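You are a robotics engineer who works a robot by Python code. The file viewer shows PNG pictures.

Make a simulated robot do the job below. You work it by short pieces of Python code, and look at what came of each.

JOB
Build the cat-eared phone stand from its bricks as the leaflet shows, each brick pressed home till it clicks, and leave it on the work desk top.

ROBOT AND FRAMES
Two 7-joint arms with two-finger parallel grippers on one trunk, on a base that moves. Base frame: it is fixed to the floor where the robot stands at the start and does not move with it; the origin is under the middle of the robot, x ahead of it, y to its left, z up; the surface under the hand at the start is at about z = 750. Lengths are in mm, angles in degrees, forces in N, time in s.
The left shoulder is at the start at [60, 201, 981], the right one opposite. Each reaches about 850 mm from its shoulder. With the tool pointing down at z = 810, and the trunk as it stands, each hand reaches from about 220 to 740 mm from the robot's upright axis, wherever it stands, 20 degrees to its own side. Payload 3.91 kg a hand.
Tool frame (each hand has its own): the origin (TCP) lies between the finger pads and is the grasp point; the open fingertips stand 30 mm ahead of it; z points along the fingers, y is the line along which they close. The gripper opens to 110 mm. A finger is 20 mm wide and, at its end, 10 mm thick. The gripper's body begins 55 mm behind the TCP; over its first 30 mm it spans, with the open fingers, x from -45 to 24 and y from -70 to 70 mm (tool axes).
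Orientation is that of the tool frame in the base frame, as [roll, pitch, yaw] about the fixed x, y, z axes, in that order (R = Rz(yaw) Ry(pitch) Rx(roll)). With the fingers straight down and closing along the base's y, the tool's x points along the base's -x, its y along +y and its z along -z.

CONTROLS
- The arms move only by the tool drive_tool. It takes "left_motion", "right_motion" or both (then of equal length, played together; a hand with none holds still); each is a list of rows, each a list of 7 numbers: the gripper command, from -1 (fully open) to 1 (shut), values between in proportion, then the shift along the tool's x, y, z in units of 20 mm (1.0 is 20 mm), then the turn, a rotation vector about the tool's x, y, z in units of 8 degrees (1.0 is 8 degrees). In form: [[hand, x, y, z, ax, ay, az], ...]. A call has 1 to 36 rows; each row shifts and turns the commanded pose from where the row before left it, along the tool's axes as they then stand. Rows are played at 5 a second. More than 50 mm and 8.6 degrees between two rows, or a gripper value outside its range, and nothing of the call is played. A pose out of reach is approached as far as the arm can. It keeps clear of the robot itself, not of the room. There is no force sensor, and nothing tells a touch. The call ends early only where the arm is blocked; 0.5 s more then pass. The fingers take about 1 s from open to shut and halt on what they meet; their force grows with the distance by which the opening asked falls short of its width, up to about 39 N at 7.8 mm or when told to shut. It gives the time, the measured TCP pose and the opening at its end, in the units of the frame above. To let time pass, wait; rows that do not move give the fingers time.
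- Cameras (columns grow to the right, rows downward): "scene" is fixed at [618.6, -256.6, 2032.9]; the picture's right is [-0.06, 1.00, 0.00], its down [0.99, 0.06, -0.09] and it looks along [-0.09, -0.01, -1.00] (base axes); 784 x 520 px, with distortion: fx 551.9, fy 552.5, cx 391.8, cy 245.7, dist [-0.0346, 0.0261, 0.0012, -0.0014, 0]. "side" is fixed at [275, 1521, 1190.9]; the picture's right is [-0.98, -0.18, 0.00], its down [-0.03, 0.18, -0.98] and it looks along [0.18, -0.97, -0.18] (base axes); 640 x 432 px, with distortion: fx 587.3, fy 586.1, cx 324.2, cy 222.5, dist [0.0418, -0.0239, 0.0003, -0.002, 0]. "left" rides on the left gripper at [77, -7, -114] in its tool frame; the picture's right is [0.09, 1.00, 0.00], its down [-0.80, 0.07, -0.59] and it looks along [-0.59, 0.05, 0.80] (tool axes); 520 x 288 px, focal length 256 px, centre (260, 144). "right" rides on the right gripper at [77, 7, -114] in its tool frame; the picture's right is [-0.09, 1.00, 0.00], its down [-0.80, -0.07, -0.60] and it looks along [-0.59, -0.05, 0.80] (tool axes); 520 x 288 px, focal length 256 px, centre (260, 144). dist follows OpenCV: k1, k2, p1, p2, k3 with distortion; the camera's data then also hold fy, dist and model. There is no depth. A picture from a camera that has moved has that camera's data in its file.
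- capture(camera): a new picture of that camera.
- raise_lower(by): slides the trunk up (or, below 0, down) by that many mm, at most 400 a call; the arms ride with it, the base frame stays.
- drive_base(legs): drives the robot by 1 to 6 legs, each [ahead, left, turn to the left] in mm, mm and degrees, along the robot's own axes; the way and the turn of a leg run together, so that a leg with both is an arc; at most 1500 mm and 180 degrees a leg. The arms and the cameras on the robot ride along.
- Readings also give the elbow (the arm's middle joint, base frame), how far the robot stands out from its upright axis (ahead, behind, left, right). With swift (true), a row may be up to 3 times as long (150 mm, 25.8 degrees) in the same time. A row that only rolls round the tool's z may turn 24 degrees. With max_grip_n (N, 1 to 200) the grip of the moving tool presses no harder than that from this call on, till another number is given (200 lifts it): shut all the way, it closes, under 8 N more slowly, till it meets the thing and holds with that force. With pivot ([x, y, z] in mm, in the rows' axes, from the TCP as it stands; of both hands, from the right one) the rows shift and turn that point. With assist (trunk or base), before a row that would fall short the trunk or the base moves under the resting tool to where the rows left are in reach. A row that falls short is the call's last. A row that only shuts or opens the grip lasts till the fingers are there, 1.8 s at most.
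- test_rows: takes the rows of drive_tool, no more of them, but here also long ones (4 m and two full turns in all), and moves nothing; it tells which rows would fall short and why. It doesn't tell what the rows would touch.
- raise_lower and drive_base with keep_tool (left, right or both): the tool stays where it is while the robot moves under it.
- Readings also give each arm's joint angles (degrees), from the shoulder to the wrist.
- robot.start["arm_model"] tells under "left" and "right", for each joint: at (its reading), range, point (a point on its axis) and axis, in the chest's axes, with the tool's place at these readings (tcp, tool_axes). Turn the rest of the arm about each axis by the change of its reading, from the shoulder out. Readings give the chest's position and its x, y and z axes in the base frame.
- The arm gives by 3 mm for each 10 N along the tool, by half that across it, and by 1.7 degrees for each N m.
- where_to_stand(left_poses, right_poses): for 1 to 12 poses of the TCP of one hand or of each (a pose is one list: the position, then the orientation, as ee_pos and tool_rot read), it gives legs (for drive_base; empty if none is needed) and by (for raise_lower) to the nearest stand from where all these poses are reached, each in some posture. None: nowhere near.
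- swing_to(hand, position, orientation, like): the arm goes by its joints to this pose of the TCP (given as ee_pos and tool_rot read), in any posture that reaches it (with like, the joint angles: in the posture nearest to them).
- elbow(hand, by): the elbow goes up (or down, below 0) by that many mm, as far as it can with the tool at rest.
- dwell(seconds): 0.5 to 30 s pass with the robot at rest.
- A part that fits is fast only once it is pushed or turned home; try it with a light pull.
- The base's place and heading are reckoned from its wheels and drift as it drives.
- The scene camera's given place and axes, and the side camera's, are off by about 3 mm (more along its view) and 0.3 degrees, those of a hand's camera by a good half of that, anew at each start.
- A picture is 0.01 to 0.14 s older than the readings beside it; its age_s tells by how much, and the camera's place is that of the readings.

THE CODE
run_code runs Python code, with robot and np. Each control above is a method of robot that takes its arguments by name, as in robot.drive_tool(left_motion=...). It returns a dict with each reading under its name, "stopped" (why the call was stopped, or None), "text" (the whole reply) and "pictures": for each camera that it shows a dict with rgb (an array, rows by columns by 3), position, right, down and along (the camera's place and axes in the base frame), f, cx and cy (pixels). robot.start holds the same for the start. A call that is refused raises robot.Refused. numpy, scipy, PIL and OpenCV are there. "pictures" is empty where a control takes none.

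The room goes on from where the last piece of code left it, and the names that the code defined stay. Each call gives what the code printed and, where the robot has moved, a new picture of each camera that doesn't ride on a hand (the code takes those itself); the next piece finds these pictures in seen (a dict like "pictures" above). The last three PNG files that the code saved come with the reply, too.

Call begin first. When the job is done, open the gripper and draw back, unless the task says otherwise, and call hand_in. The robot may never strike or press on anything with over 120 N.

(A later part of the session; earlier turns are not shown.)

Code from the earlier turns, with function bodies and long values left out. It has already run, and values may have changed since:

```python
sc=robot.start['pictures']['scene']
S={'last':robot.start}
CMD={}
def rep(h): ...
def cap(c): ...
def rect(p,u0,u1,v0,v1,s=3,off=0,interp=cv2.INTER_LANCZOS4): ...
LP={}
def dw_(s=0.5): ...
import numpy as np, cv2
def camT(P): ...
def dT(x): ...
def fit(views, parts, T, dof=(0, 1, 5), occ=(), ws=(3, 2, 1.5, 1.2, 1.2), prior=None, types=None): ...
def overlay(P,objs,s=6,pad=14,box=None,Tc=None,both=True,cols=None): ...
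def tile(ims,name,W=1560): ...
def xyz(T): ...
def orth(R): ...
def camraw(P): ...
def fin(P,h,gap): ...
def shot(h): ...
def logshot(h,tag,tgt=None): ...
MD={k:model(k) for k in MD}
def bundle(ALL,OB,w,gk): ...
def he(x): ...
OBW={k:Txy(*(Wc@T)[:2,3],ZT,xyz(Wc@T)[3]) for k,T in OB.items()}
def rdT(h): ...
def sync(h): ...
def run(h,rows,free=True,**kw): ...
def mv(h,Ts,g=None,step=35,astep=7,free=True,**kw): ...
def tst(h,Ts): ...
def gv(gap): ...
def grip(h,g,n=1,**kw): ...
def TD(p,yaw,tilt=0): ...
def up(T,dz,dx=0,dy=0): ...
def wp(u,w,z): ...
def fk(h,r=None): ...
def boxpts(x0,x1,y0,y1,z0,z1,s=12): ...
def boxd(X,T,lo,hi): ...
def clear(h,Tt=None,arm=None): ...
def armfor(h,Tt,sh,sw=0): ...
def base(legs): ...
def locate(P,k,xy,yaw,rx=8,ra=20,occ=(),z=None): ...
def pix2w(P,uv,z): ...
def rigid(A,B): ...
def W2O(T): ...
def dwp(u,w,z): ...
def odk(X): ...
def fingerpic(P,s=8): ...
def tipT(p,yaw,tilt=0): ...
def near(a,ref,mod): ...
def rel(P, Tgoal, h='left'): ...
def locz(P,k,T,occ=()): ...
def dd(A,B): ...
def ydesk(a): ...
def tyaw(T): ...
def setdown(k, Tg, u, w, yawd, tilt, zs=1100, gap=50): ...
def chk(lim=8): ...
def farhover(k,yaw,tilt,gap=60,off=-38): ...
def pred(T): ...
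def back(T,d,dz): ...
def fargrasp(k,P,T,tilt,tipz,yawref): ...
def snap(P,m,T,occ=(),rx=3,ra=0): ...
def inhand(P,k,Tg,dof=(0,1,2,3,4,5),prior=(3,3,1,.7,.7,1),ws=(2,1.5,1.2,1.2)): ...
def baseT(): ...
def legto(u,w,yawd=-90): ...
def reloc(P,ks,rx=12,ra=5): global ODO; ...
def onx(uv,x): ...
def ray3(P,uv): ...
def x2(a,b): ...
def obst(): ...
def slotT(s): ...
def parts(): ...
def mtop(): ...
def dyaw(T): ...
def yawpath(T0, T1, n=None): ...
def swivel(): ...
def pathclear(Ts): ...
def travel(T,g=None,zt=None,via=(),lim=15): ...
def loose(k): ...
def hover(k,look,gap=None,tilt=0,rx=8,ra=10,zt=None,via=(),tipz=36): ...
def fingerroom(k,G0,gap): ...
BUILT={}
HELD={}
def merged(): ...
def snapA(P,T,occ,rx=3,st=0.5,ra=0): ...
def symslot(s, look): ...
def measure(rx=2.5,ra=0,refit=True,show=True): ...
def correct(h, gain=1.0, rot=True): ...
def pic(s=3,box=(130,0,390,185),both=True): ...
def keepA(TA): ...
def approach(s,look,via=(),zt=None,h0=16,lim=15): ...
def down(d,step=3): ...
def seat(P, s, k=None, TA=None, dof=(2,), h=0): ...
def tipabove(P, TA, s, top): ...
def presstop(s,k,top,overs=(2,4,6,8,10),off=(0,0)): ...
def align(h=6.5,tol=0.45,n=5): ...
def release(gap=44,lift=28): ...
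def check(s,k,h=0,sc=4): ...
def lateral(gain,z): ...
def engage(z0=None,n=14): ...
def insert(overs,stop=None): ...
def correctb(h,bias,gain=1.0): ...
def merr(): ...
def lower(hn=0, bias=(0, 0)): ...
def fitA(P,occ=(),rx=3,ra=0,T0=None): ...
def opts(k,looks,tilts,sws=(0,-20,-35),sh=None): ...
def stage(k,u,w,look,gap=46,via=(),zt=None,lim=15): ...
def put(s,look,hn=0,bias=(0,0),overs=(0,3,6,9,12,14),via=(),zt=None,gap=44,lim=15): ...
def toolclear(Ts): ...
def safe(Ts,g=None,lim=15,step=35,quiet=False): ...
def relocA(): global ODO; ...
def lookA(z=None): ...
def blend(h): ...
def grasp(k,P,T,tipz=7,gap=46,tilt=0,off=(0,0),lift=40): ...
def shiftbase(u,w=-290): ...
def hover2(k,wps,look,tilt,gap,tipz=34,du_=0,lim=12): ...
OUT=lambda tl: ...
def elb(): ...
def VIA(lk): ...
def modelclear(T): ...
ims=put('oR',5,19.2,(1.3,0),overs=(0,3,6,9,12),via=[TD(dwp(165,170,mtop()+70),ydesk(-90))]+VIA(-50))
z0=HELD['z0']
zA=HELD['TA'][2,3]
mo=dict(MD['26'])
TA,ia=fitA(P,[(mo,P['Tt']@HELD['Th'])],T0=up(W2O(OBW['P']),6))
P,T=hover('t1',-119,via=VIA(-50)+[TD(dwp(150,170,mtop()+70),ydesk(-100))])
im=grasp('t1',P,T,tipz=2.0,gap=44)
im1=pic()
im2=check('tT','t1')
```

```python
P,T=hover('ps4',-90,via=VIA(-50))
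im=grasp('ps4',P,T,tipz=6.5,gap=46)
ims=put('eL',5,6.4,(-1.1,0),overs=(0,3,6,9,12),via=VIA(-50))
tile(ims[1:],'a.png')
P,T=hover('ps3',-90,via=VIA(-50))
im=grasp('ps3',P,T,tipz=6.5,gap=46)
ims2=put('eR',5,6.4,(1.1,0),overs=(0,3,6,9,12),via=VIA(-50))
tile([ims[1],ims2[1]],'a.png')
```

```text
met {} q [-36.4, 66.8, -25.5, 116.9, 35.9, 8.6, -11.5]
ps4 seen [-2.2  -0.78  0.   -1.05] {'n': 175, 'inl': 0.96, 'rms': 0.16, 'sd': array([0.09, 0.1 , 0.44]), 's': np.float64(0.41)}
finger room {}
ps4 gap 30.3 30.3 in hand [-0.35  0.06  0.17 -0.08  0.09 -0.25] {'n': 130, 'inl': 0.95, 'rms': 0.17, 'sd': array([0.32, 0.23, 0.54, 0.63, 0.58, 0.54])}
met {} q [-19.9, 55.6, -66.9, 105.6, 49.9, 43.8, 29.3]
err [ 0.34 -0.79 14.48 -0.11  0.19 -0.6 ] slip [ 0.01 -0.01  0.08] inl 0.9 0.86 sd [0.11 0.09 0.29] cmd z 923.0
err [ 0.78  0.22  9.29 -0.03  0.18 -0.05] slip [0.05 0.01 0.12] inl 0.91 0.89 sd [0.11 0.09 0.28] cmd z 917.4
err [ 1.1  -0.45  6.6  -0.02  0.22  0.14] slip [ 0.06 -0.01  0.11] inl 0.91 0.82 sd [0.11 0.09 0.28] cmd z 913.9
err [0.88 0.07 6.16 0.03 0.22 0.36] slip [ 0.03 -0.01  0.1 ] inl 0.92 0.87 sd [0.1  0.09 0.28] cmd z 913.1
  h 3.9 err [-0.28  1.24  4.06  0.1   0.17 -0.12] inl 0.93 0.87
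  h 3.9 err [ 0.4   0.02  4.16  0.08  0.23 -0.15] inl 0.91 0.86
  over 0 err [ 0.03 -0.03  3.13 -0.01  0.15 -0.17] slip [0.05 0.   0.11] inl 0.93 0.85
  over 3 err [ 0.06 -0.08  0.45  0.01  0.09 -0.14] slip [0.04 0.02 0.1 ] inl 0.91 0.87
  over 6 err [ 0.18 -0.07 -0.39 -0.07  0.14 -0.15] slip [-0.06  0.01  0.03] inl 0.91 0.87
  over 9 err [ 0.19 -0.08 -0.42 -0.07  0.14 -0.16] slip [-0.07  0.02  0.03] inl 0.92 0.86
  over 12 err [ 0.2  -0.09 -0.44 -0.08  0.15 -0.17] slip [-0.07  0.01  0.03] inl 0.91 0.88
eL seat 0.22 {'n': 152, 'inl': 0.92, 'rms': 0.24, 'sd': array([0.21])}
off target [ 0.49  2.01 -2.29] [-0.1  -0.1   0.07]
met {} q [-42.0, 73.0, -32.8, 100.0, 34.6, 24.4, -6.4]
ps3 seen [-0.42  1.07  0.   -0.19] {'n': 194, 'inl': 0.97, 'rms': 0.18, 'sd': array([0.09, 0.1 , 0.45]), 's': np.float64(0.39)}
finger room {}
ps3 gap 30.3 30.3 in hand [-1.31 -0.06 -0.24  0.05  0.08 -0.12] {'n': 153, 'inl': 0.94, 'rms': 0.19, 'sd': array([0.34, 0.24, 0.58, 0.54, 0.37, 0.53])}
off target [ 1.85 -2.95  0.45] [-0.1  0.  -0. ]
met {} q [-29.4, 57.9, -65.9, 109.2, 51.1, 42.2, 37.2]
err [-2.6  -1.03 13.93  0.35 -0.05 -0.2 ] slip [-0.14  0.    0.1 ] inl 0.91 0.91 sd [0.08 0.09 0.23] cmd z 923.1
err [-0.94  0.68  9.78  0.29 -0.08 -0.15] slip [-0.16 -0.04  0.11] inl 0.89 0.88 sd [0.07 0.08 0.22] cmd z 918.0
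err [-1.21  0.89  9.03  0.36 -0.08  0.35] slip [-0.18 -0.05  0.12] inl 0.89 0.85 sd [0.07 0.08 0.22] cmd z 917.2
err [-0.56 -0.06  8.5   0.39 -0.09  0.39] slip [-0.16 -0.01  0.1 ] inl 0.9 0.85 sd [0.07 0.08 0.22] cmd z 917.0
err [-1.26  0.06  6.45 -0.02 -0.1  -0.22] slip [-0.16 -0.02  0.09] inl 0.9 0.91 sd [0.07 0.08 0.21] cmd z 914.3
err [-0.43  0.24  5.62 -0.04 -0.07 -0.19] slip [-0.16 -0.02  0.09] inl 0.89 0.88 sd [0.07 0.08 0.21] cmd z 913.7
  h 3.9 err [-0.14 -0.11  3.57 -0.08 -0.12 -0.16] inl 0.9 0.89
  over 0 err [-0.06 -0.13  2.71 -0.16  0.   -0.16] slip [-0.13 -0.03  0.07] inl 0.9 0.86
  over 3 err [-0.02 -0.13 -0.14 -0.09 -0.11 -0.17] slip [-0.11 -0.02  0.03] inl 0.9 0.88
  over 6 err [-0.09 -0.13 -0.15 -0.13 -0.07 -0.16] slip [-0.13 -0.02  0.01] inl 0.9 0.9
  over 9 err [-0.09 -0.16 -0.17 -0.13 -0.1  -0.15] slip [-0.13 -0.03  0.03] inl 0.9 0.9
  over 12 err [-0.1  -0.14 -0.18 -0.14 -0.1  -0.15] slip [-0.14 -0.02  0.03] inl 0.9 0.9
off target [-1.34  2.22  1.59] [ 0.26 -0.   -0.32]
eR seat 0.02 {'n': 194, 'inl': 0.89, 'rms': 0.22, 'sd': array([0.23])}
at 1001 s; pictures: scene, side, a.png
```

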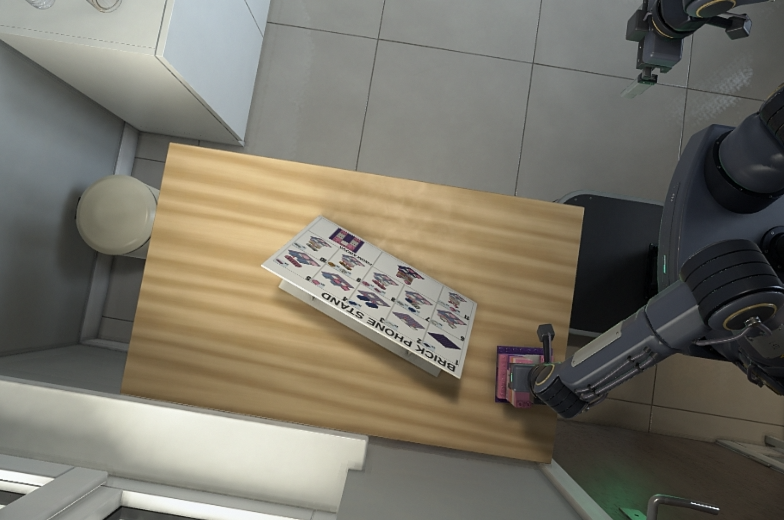

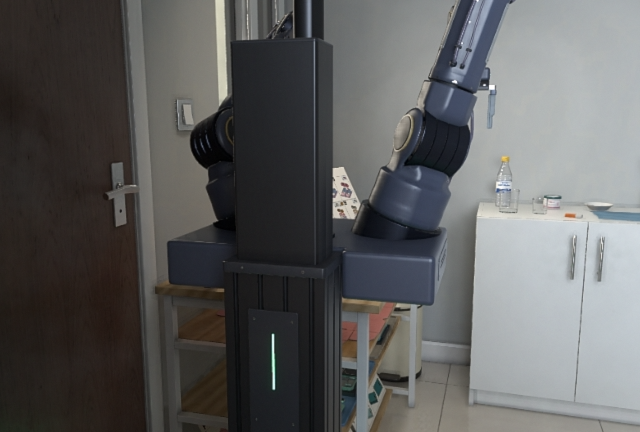

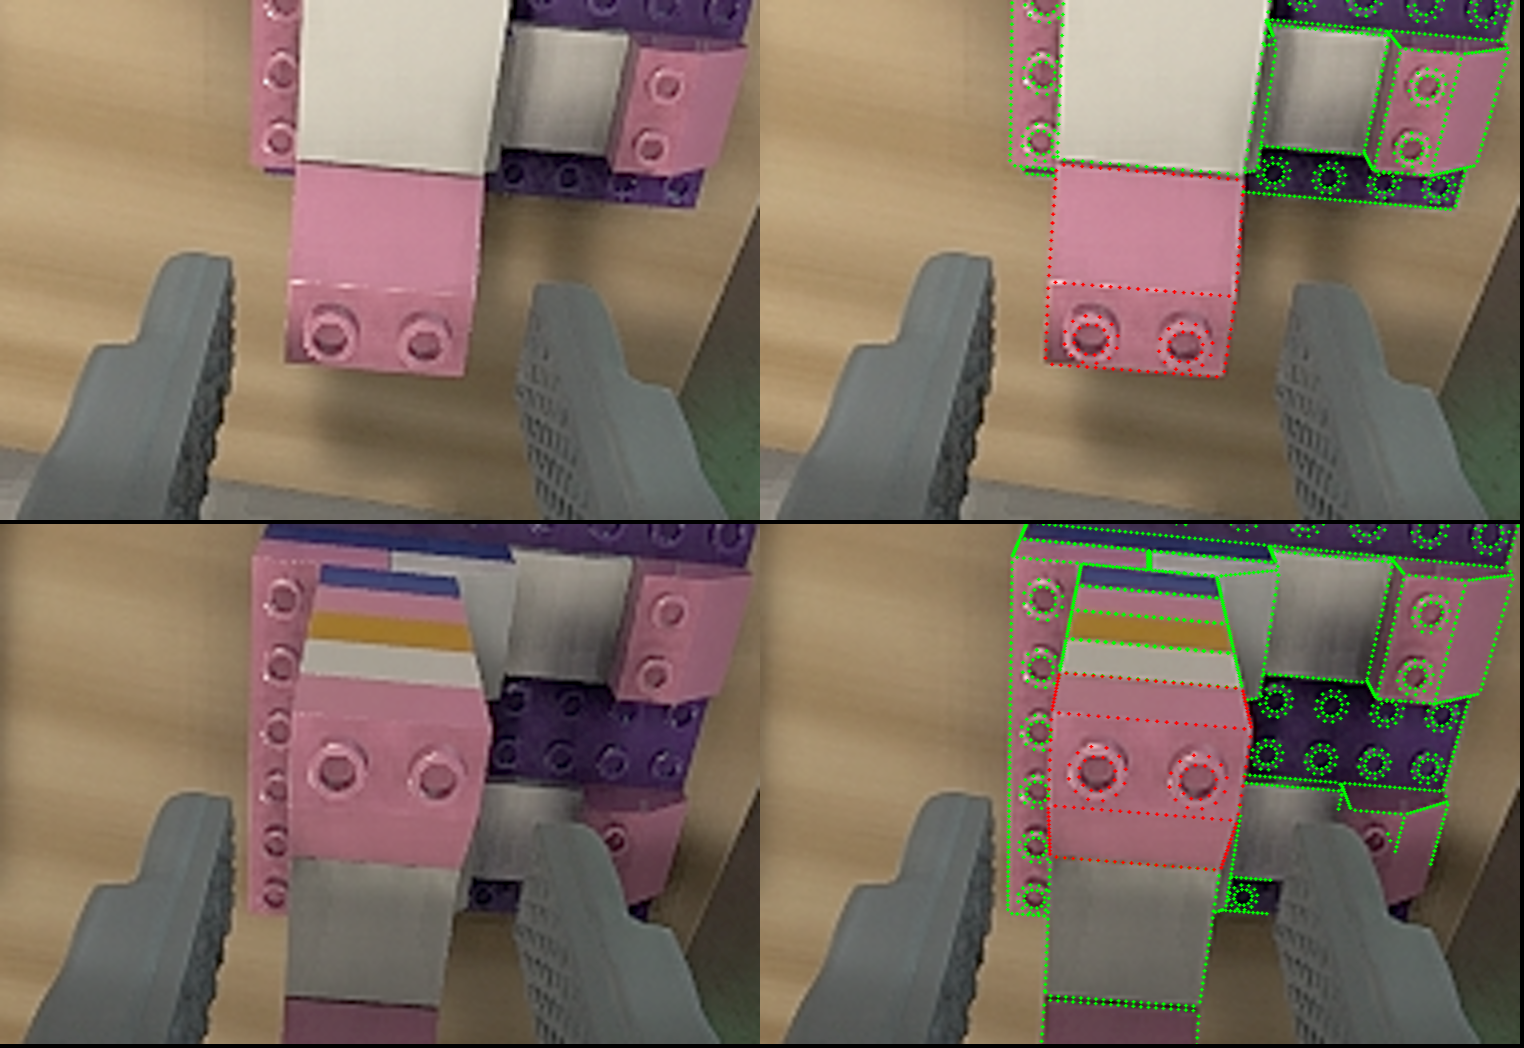

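```python
c=CMD['left'];safe([up(c,40),TD(dwp(330,60,1010),ydesk(-50))],gv(109))
base([legto(60,-430)]);dw_()
INS=[]
for lk,u,w,tl in [(-55,335,-20,42),(-85,400,-40,42),(-10,275,75,42)]:
    safe([TD(dwp(u,w,925),ydesk(lk),tl)],-1)
    P=shot('left');T=snapA(P,W2O(OBW['P']),(),rx=9,st=0.75,ra=1);T,i=fit([P],parts(),T,dof=range(6),ws=(2,1.5,1.2,1.2),prior=(5,5,1.5,.2,.2,2));P['TA']=T;INS.append(P);print(xyz(T),i)
    o={}
    for s in list(BUILT):
        try:
            e,ii,_,_=seat(P,s,TA=T)
            if ii['n']>25: o[s]=round(float(e[2]),1)
        except Exception as ex: pass
    print(o)
tile([cv2.resize(np.ascontiguousarray(P['rgb'][0:190,170:350][::-1,::-1]),None,fx=4.2,fy=4.2,interpolation=cv2.INTER_LANCZOS4) for P in INS[:2]],'a.png')
tile([cv2.resize(np.ascontiguousarray(P['rgb'][0:190,170:350][::-1,::-1]),None,fx=4.2,fy=4.2,interpolation=cv2.INTER_LANCZOS4) for P in INS[2:]]+[rect(LP[(175,45)],120,215,5,100,s=8)],'b.png')
```

```text
met {} q [-52.2, 36.8, -74.6, 123.8, 25.1, 41.1, 4.6]
stopped None [479.4, 639.4, -92.7] desk [  62.57 -439.54] [425.0, 287.0, 322.0, 372.0]
met {} q [-32.9, 51.7, -38.9, 135.8, 32.2, -34.8, 10.7]
[ 791.61   96.7   748.98 -177.86] {'n': 2616, 'inl': 0.86, 'rms': 0.24, 'sd': array([0.09, 0.17, 0.11, 0.11, 0.06, 0.1 ])}
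{'tL': -0.0, 'tR': 0.0, 'bL': 0.0, 'bR': 0.0, 'sL': -0.1, 'sR': -0.0, 'p26': 0.1, 'wL': -0.4, 'wR': -0.1, 'w24': 0.2, 'b22': 0.1, 'p22': 0.7, 'p24': 0.3, 'oL': 0.2, 'w22': -0.0, 'oR': 0.1, 'w26': 0.1, 'tT': 0.0, 'eL': 0.1, 'eR': -0.1}
met {} q [1.1, 38.3, -38.5, 137.9, -30.6, -45.1, 6.8]
[ 791.4    96.58  750.23 -177.83] {'n': 2584, 'inl': 0.81, 'rms': 0.28, 'sd': array([0.06, 0.22, 0.12, 0.11, 0.06, 0.11])}
{'tL': -0.1, 'tR': 0.1, 'bL': -0.0, 'bR': 0.0, 'sL': -0.2, 'sR': -0.1, 'wL': -0.4, 'wR': -0.2, 'w24': 0.2, 'b22': 0.2, 'p22': 0.3, 'p24': 0.2, 'oL': 0.2, 'w22': 0.0, 'oR': 0.3, 'w26': 0.1, 'tT': 0.1, 'eL': -0.3, 'eR': -0.0}
met {} q [-59.8, 104.5, -85.5, 94.6, 49.2, 50.5, 65.2]
[ 790.42   97.51  750.2  -177.9 ] {'n': 2355, 'inl': 0.84, 'rms': 0.24, 'sd': array([0.21, 0.08, 0.13, 0.06, 0.07, 0.08])}
{'tL': -0.0, 'tR': 0.0, 'bL': 0.0, 'bR': 0.0, 'sL': -0.3, 'sR': -0.1, 'p26': -0.0, 'wL': -0.2, 'wR': 0.2, 'w24': 0.2, 'b22': 0.1, 'p22': -0.8, 'p24': 0.4, 'oL': 0.2, 'w22': 0.3, 'oR': 0.1, 'w26': -0.0, 'tT': 0.0, 'eL': 0.4, 'eR': -0.1}
at 1015 s; pictures: scene, side, a.png, b.png
```

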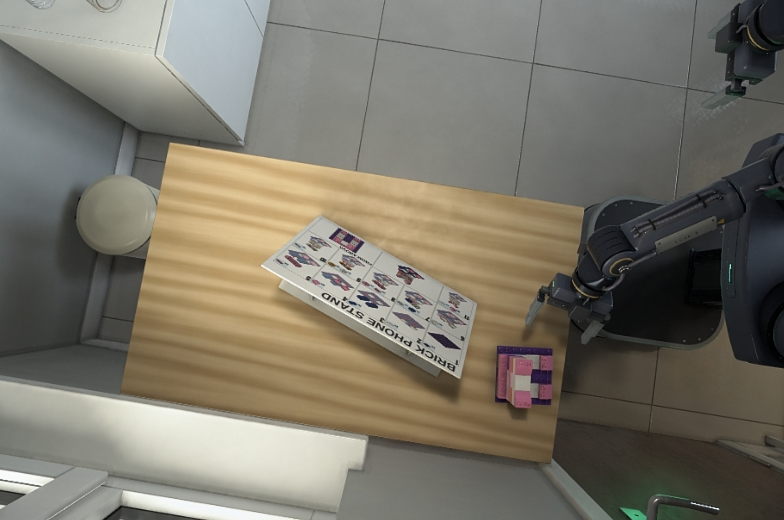

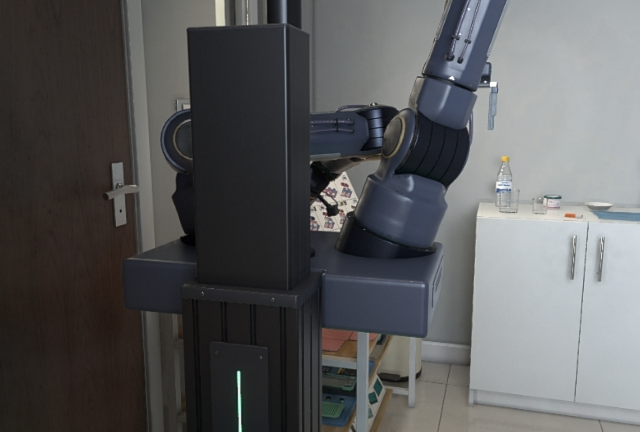

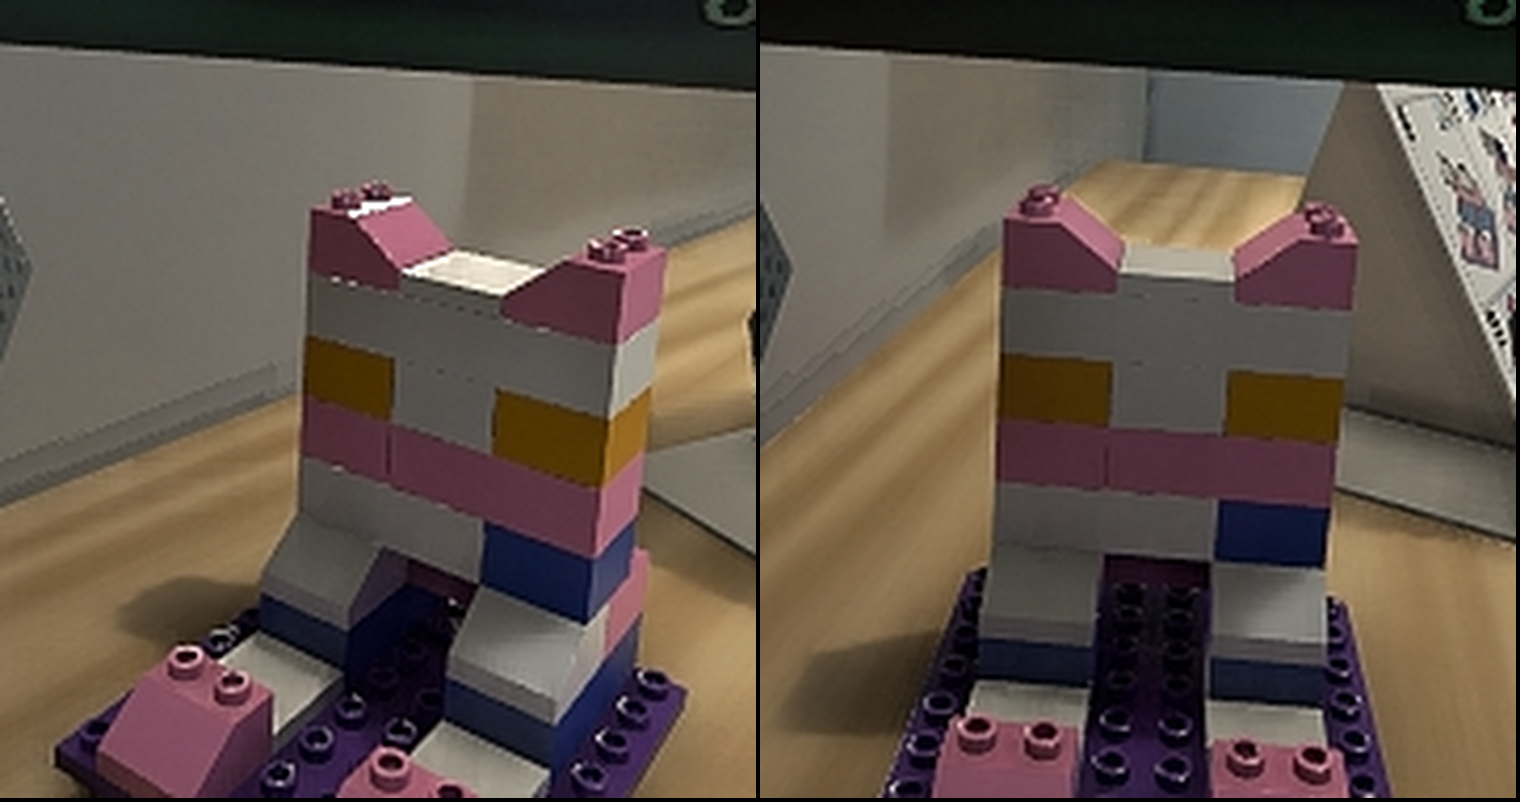

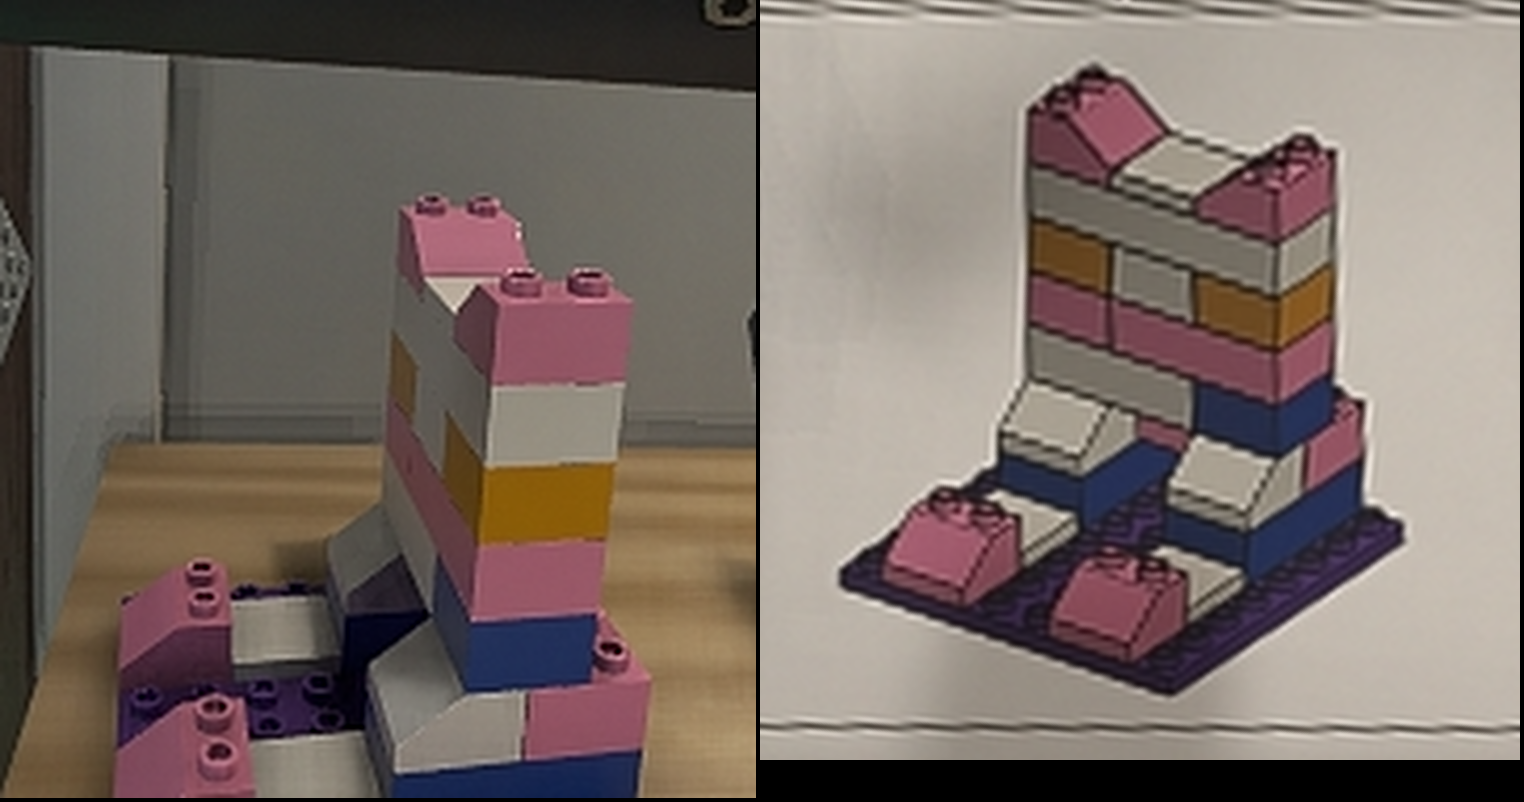

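```python
safe([TD(dwp(260,20,1020),ydesk(-50),20),TD(dwp(250,-40,1130),ydesk(-90),0)],-1);rep('left');rep('right')
Pn=cap('scene');a=sc['rgb'][195:480,245:600];b=Pn['rgb'][195:480,245:600]
tile([cv2.resize(x,None,fx=2.15,fy=2.15,interpolation=cv2.INTER_LANCZOS4) for x in(a,b)],'a.png')
g=lambda x:cv2.cvtColor(x[270:375,330:470],cv2.COLOR_RGB2GRAY).astype(np.float32)
print('leaflet shift px',cv2.phaseCorrelate(g(sc['rgb']),g(Pn['rgb'])))
```

```text
met {} q [-75.7, 40.0, -88.0, 108.1, 22.1, 67.2, -18.5]
left t 1020.8 [641.4, 235.8, 1132.3] [179.9, 0.4, 87.0] gap 109.2 q [-75.7, 40.0, -88.0, 108.1, 22.1, 67.2, -18.5] elb [567.5, 515.9, 1455.4]
right t 1020.8 [219.8, 266.3, 1190.4] [179.8, -0.1, 87.2] gap 110.1 q [-31.3, 4.2, -23.3, 101.7, -18.5, 78.0, 12.4] elb [169.8, 570.0, 1460.5]
leaflet shift px ((-0.015254548775445187, 0.007659343947651109), 0.9793930577704445)
at 1021 s; pictures: scene, side, a.png
```

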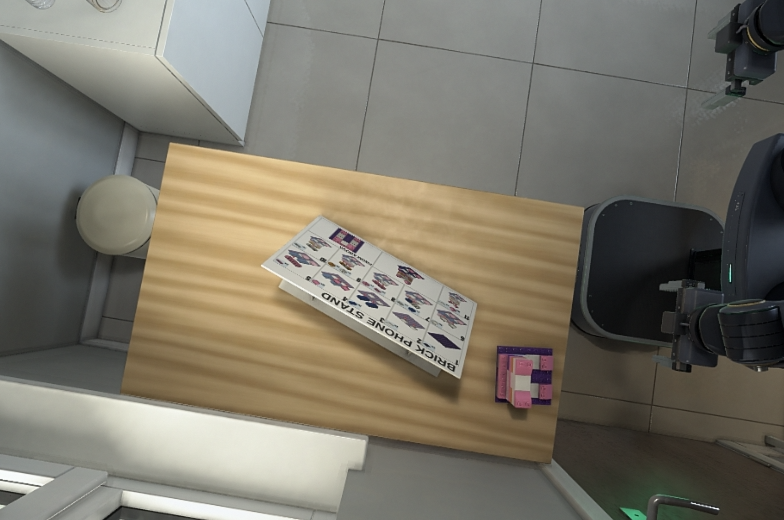

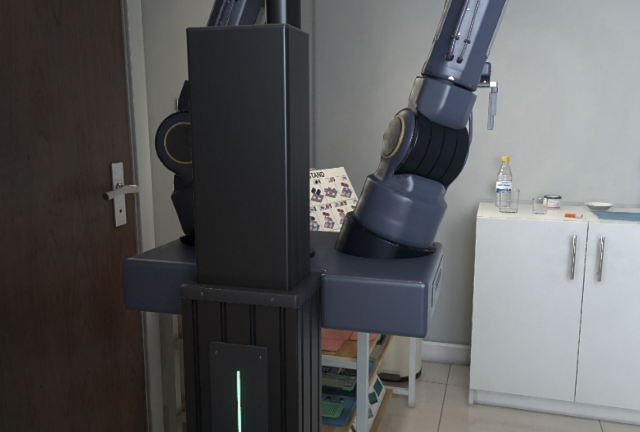

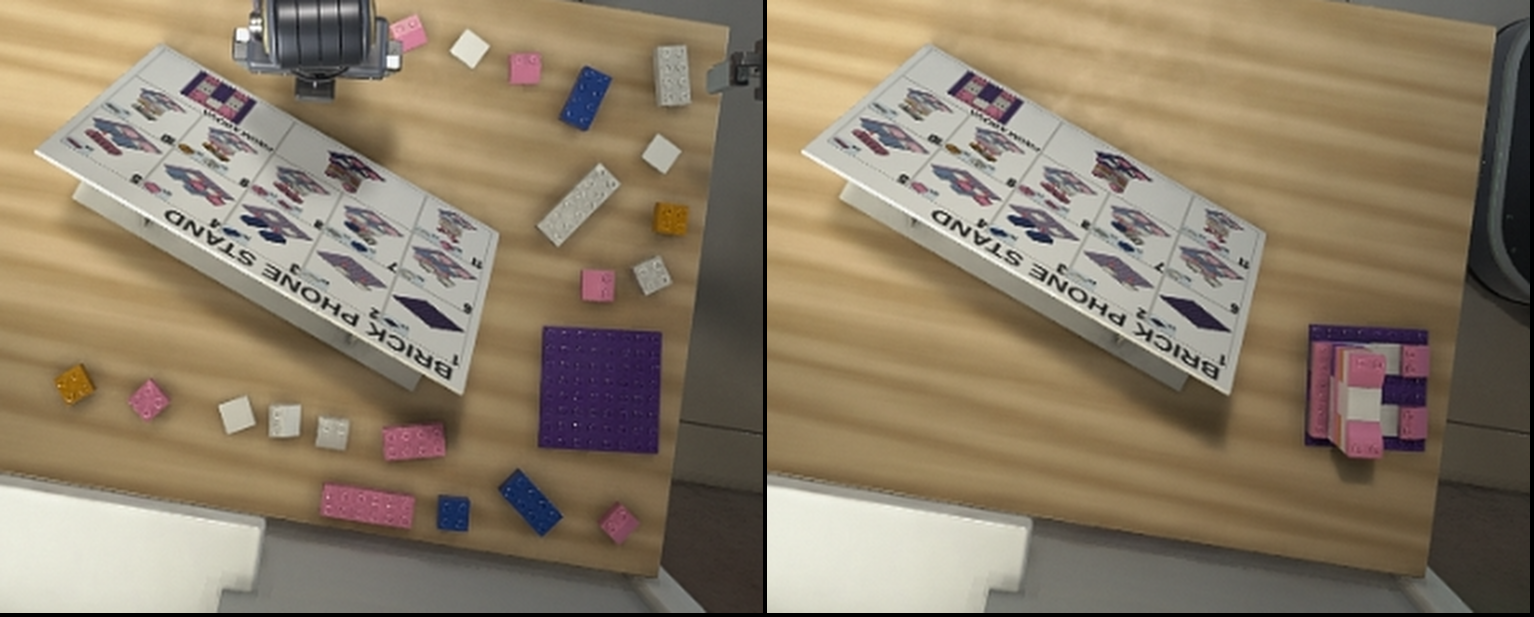

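Request:
hand_in()

```text
Handed in.
```

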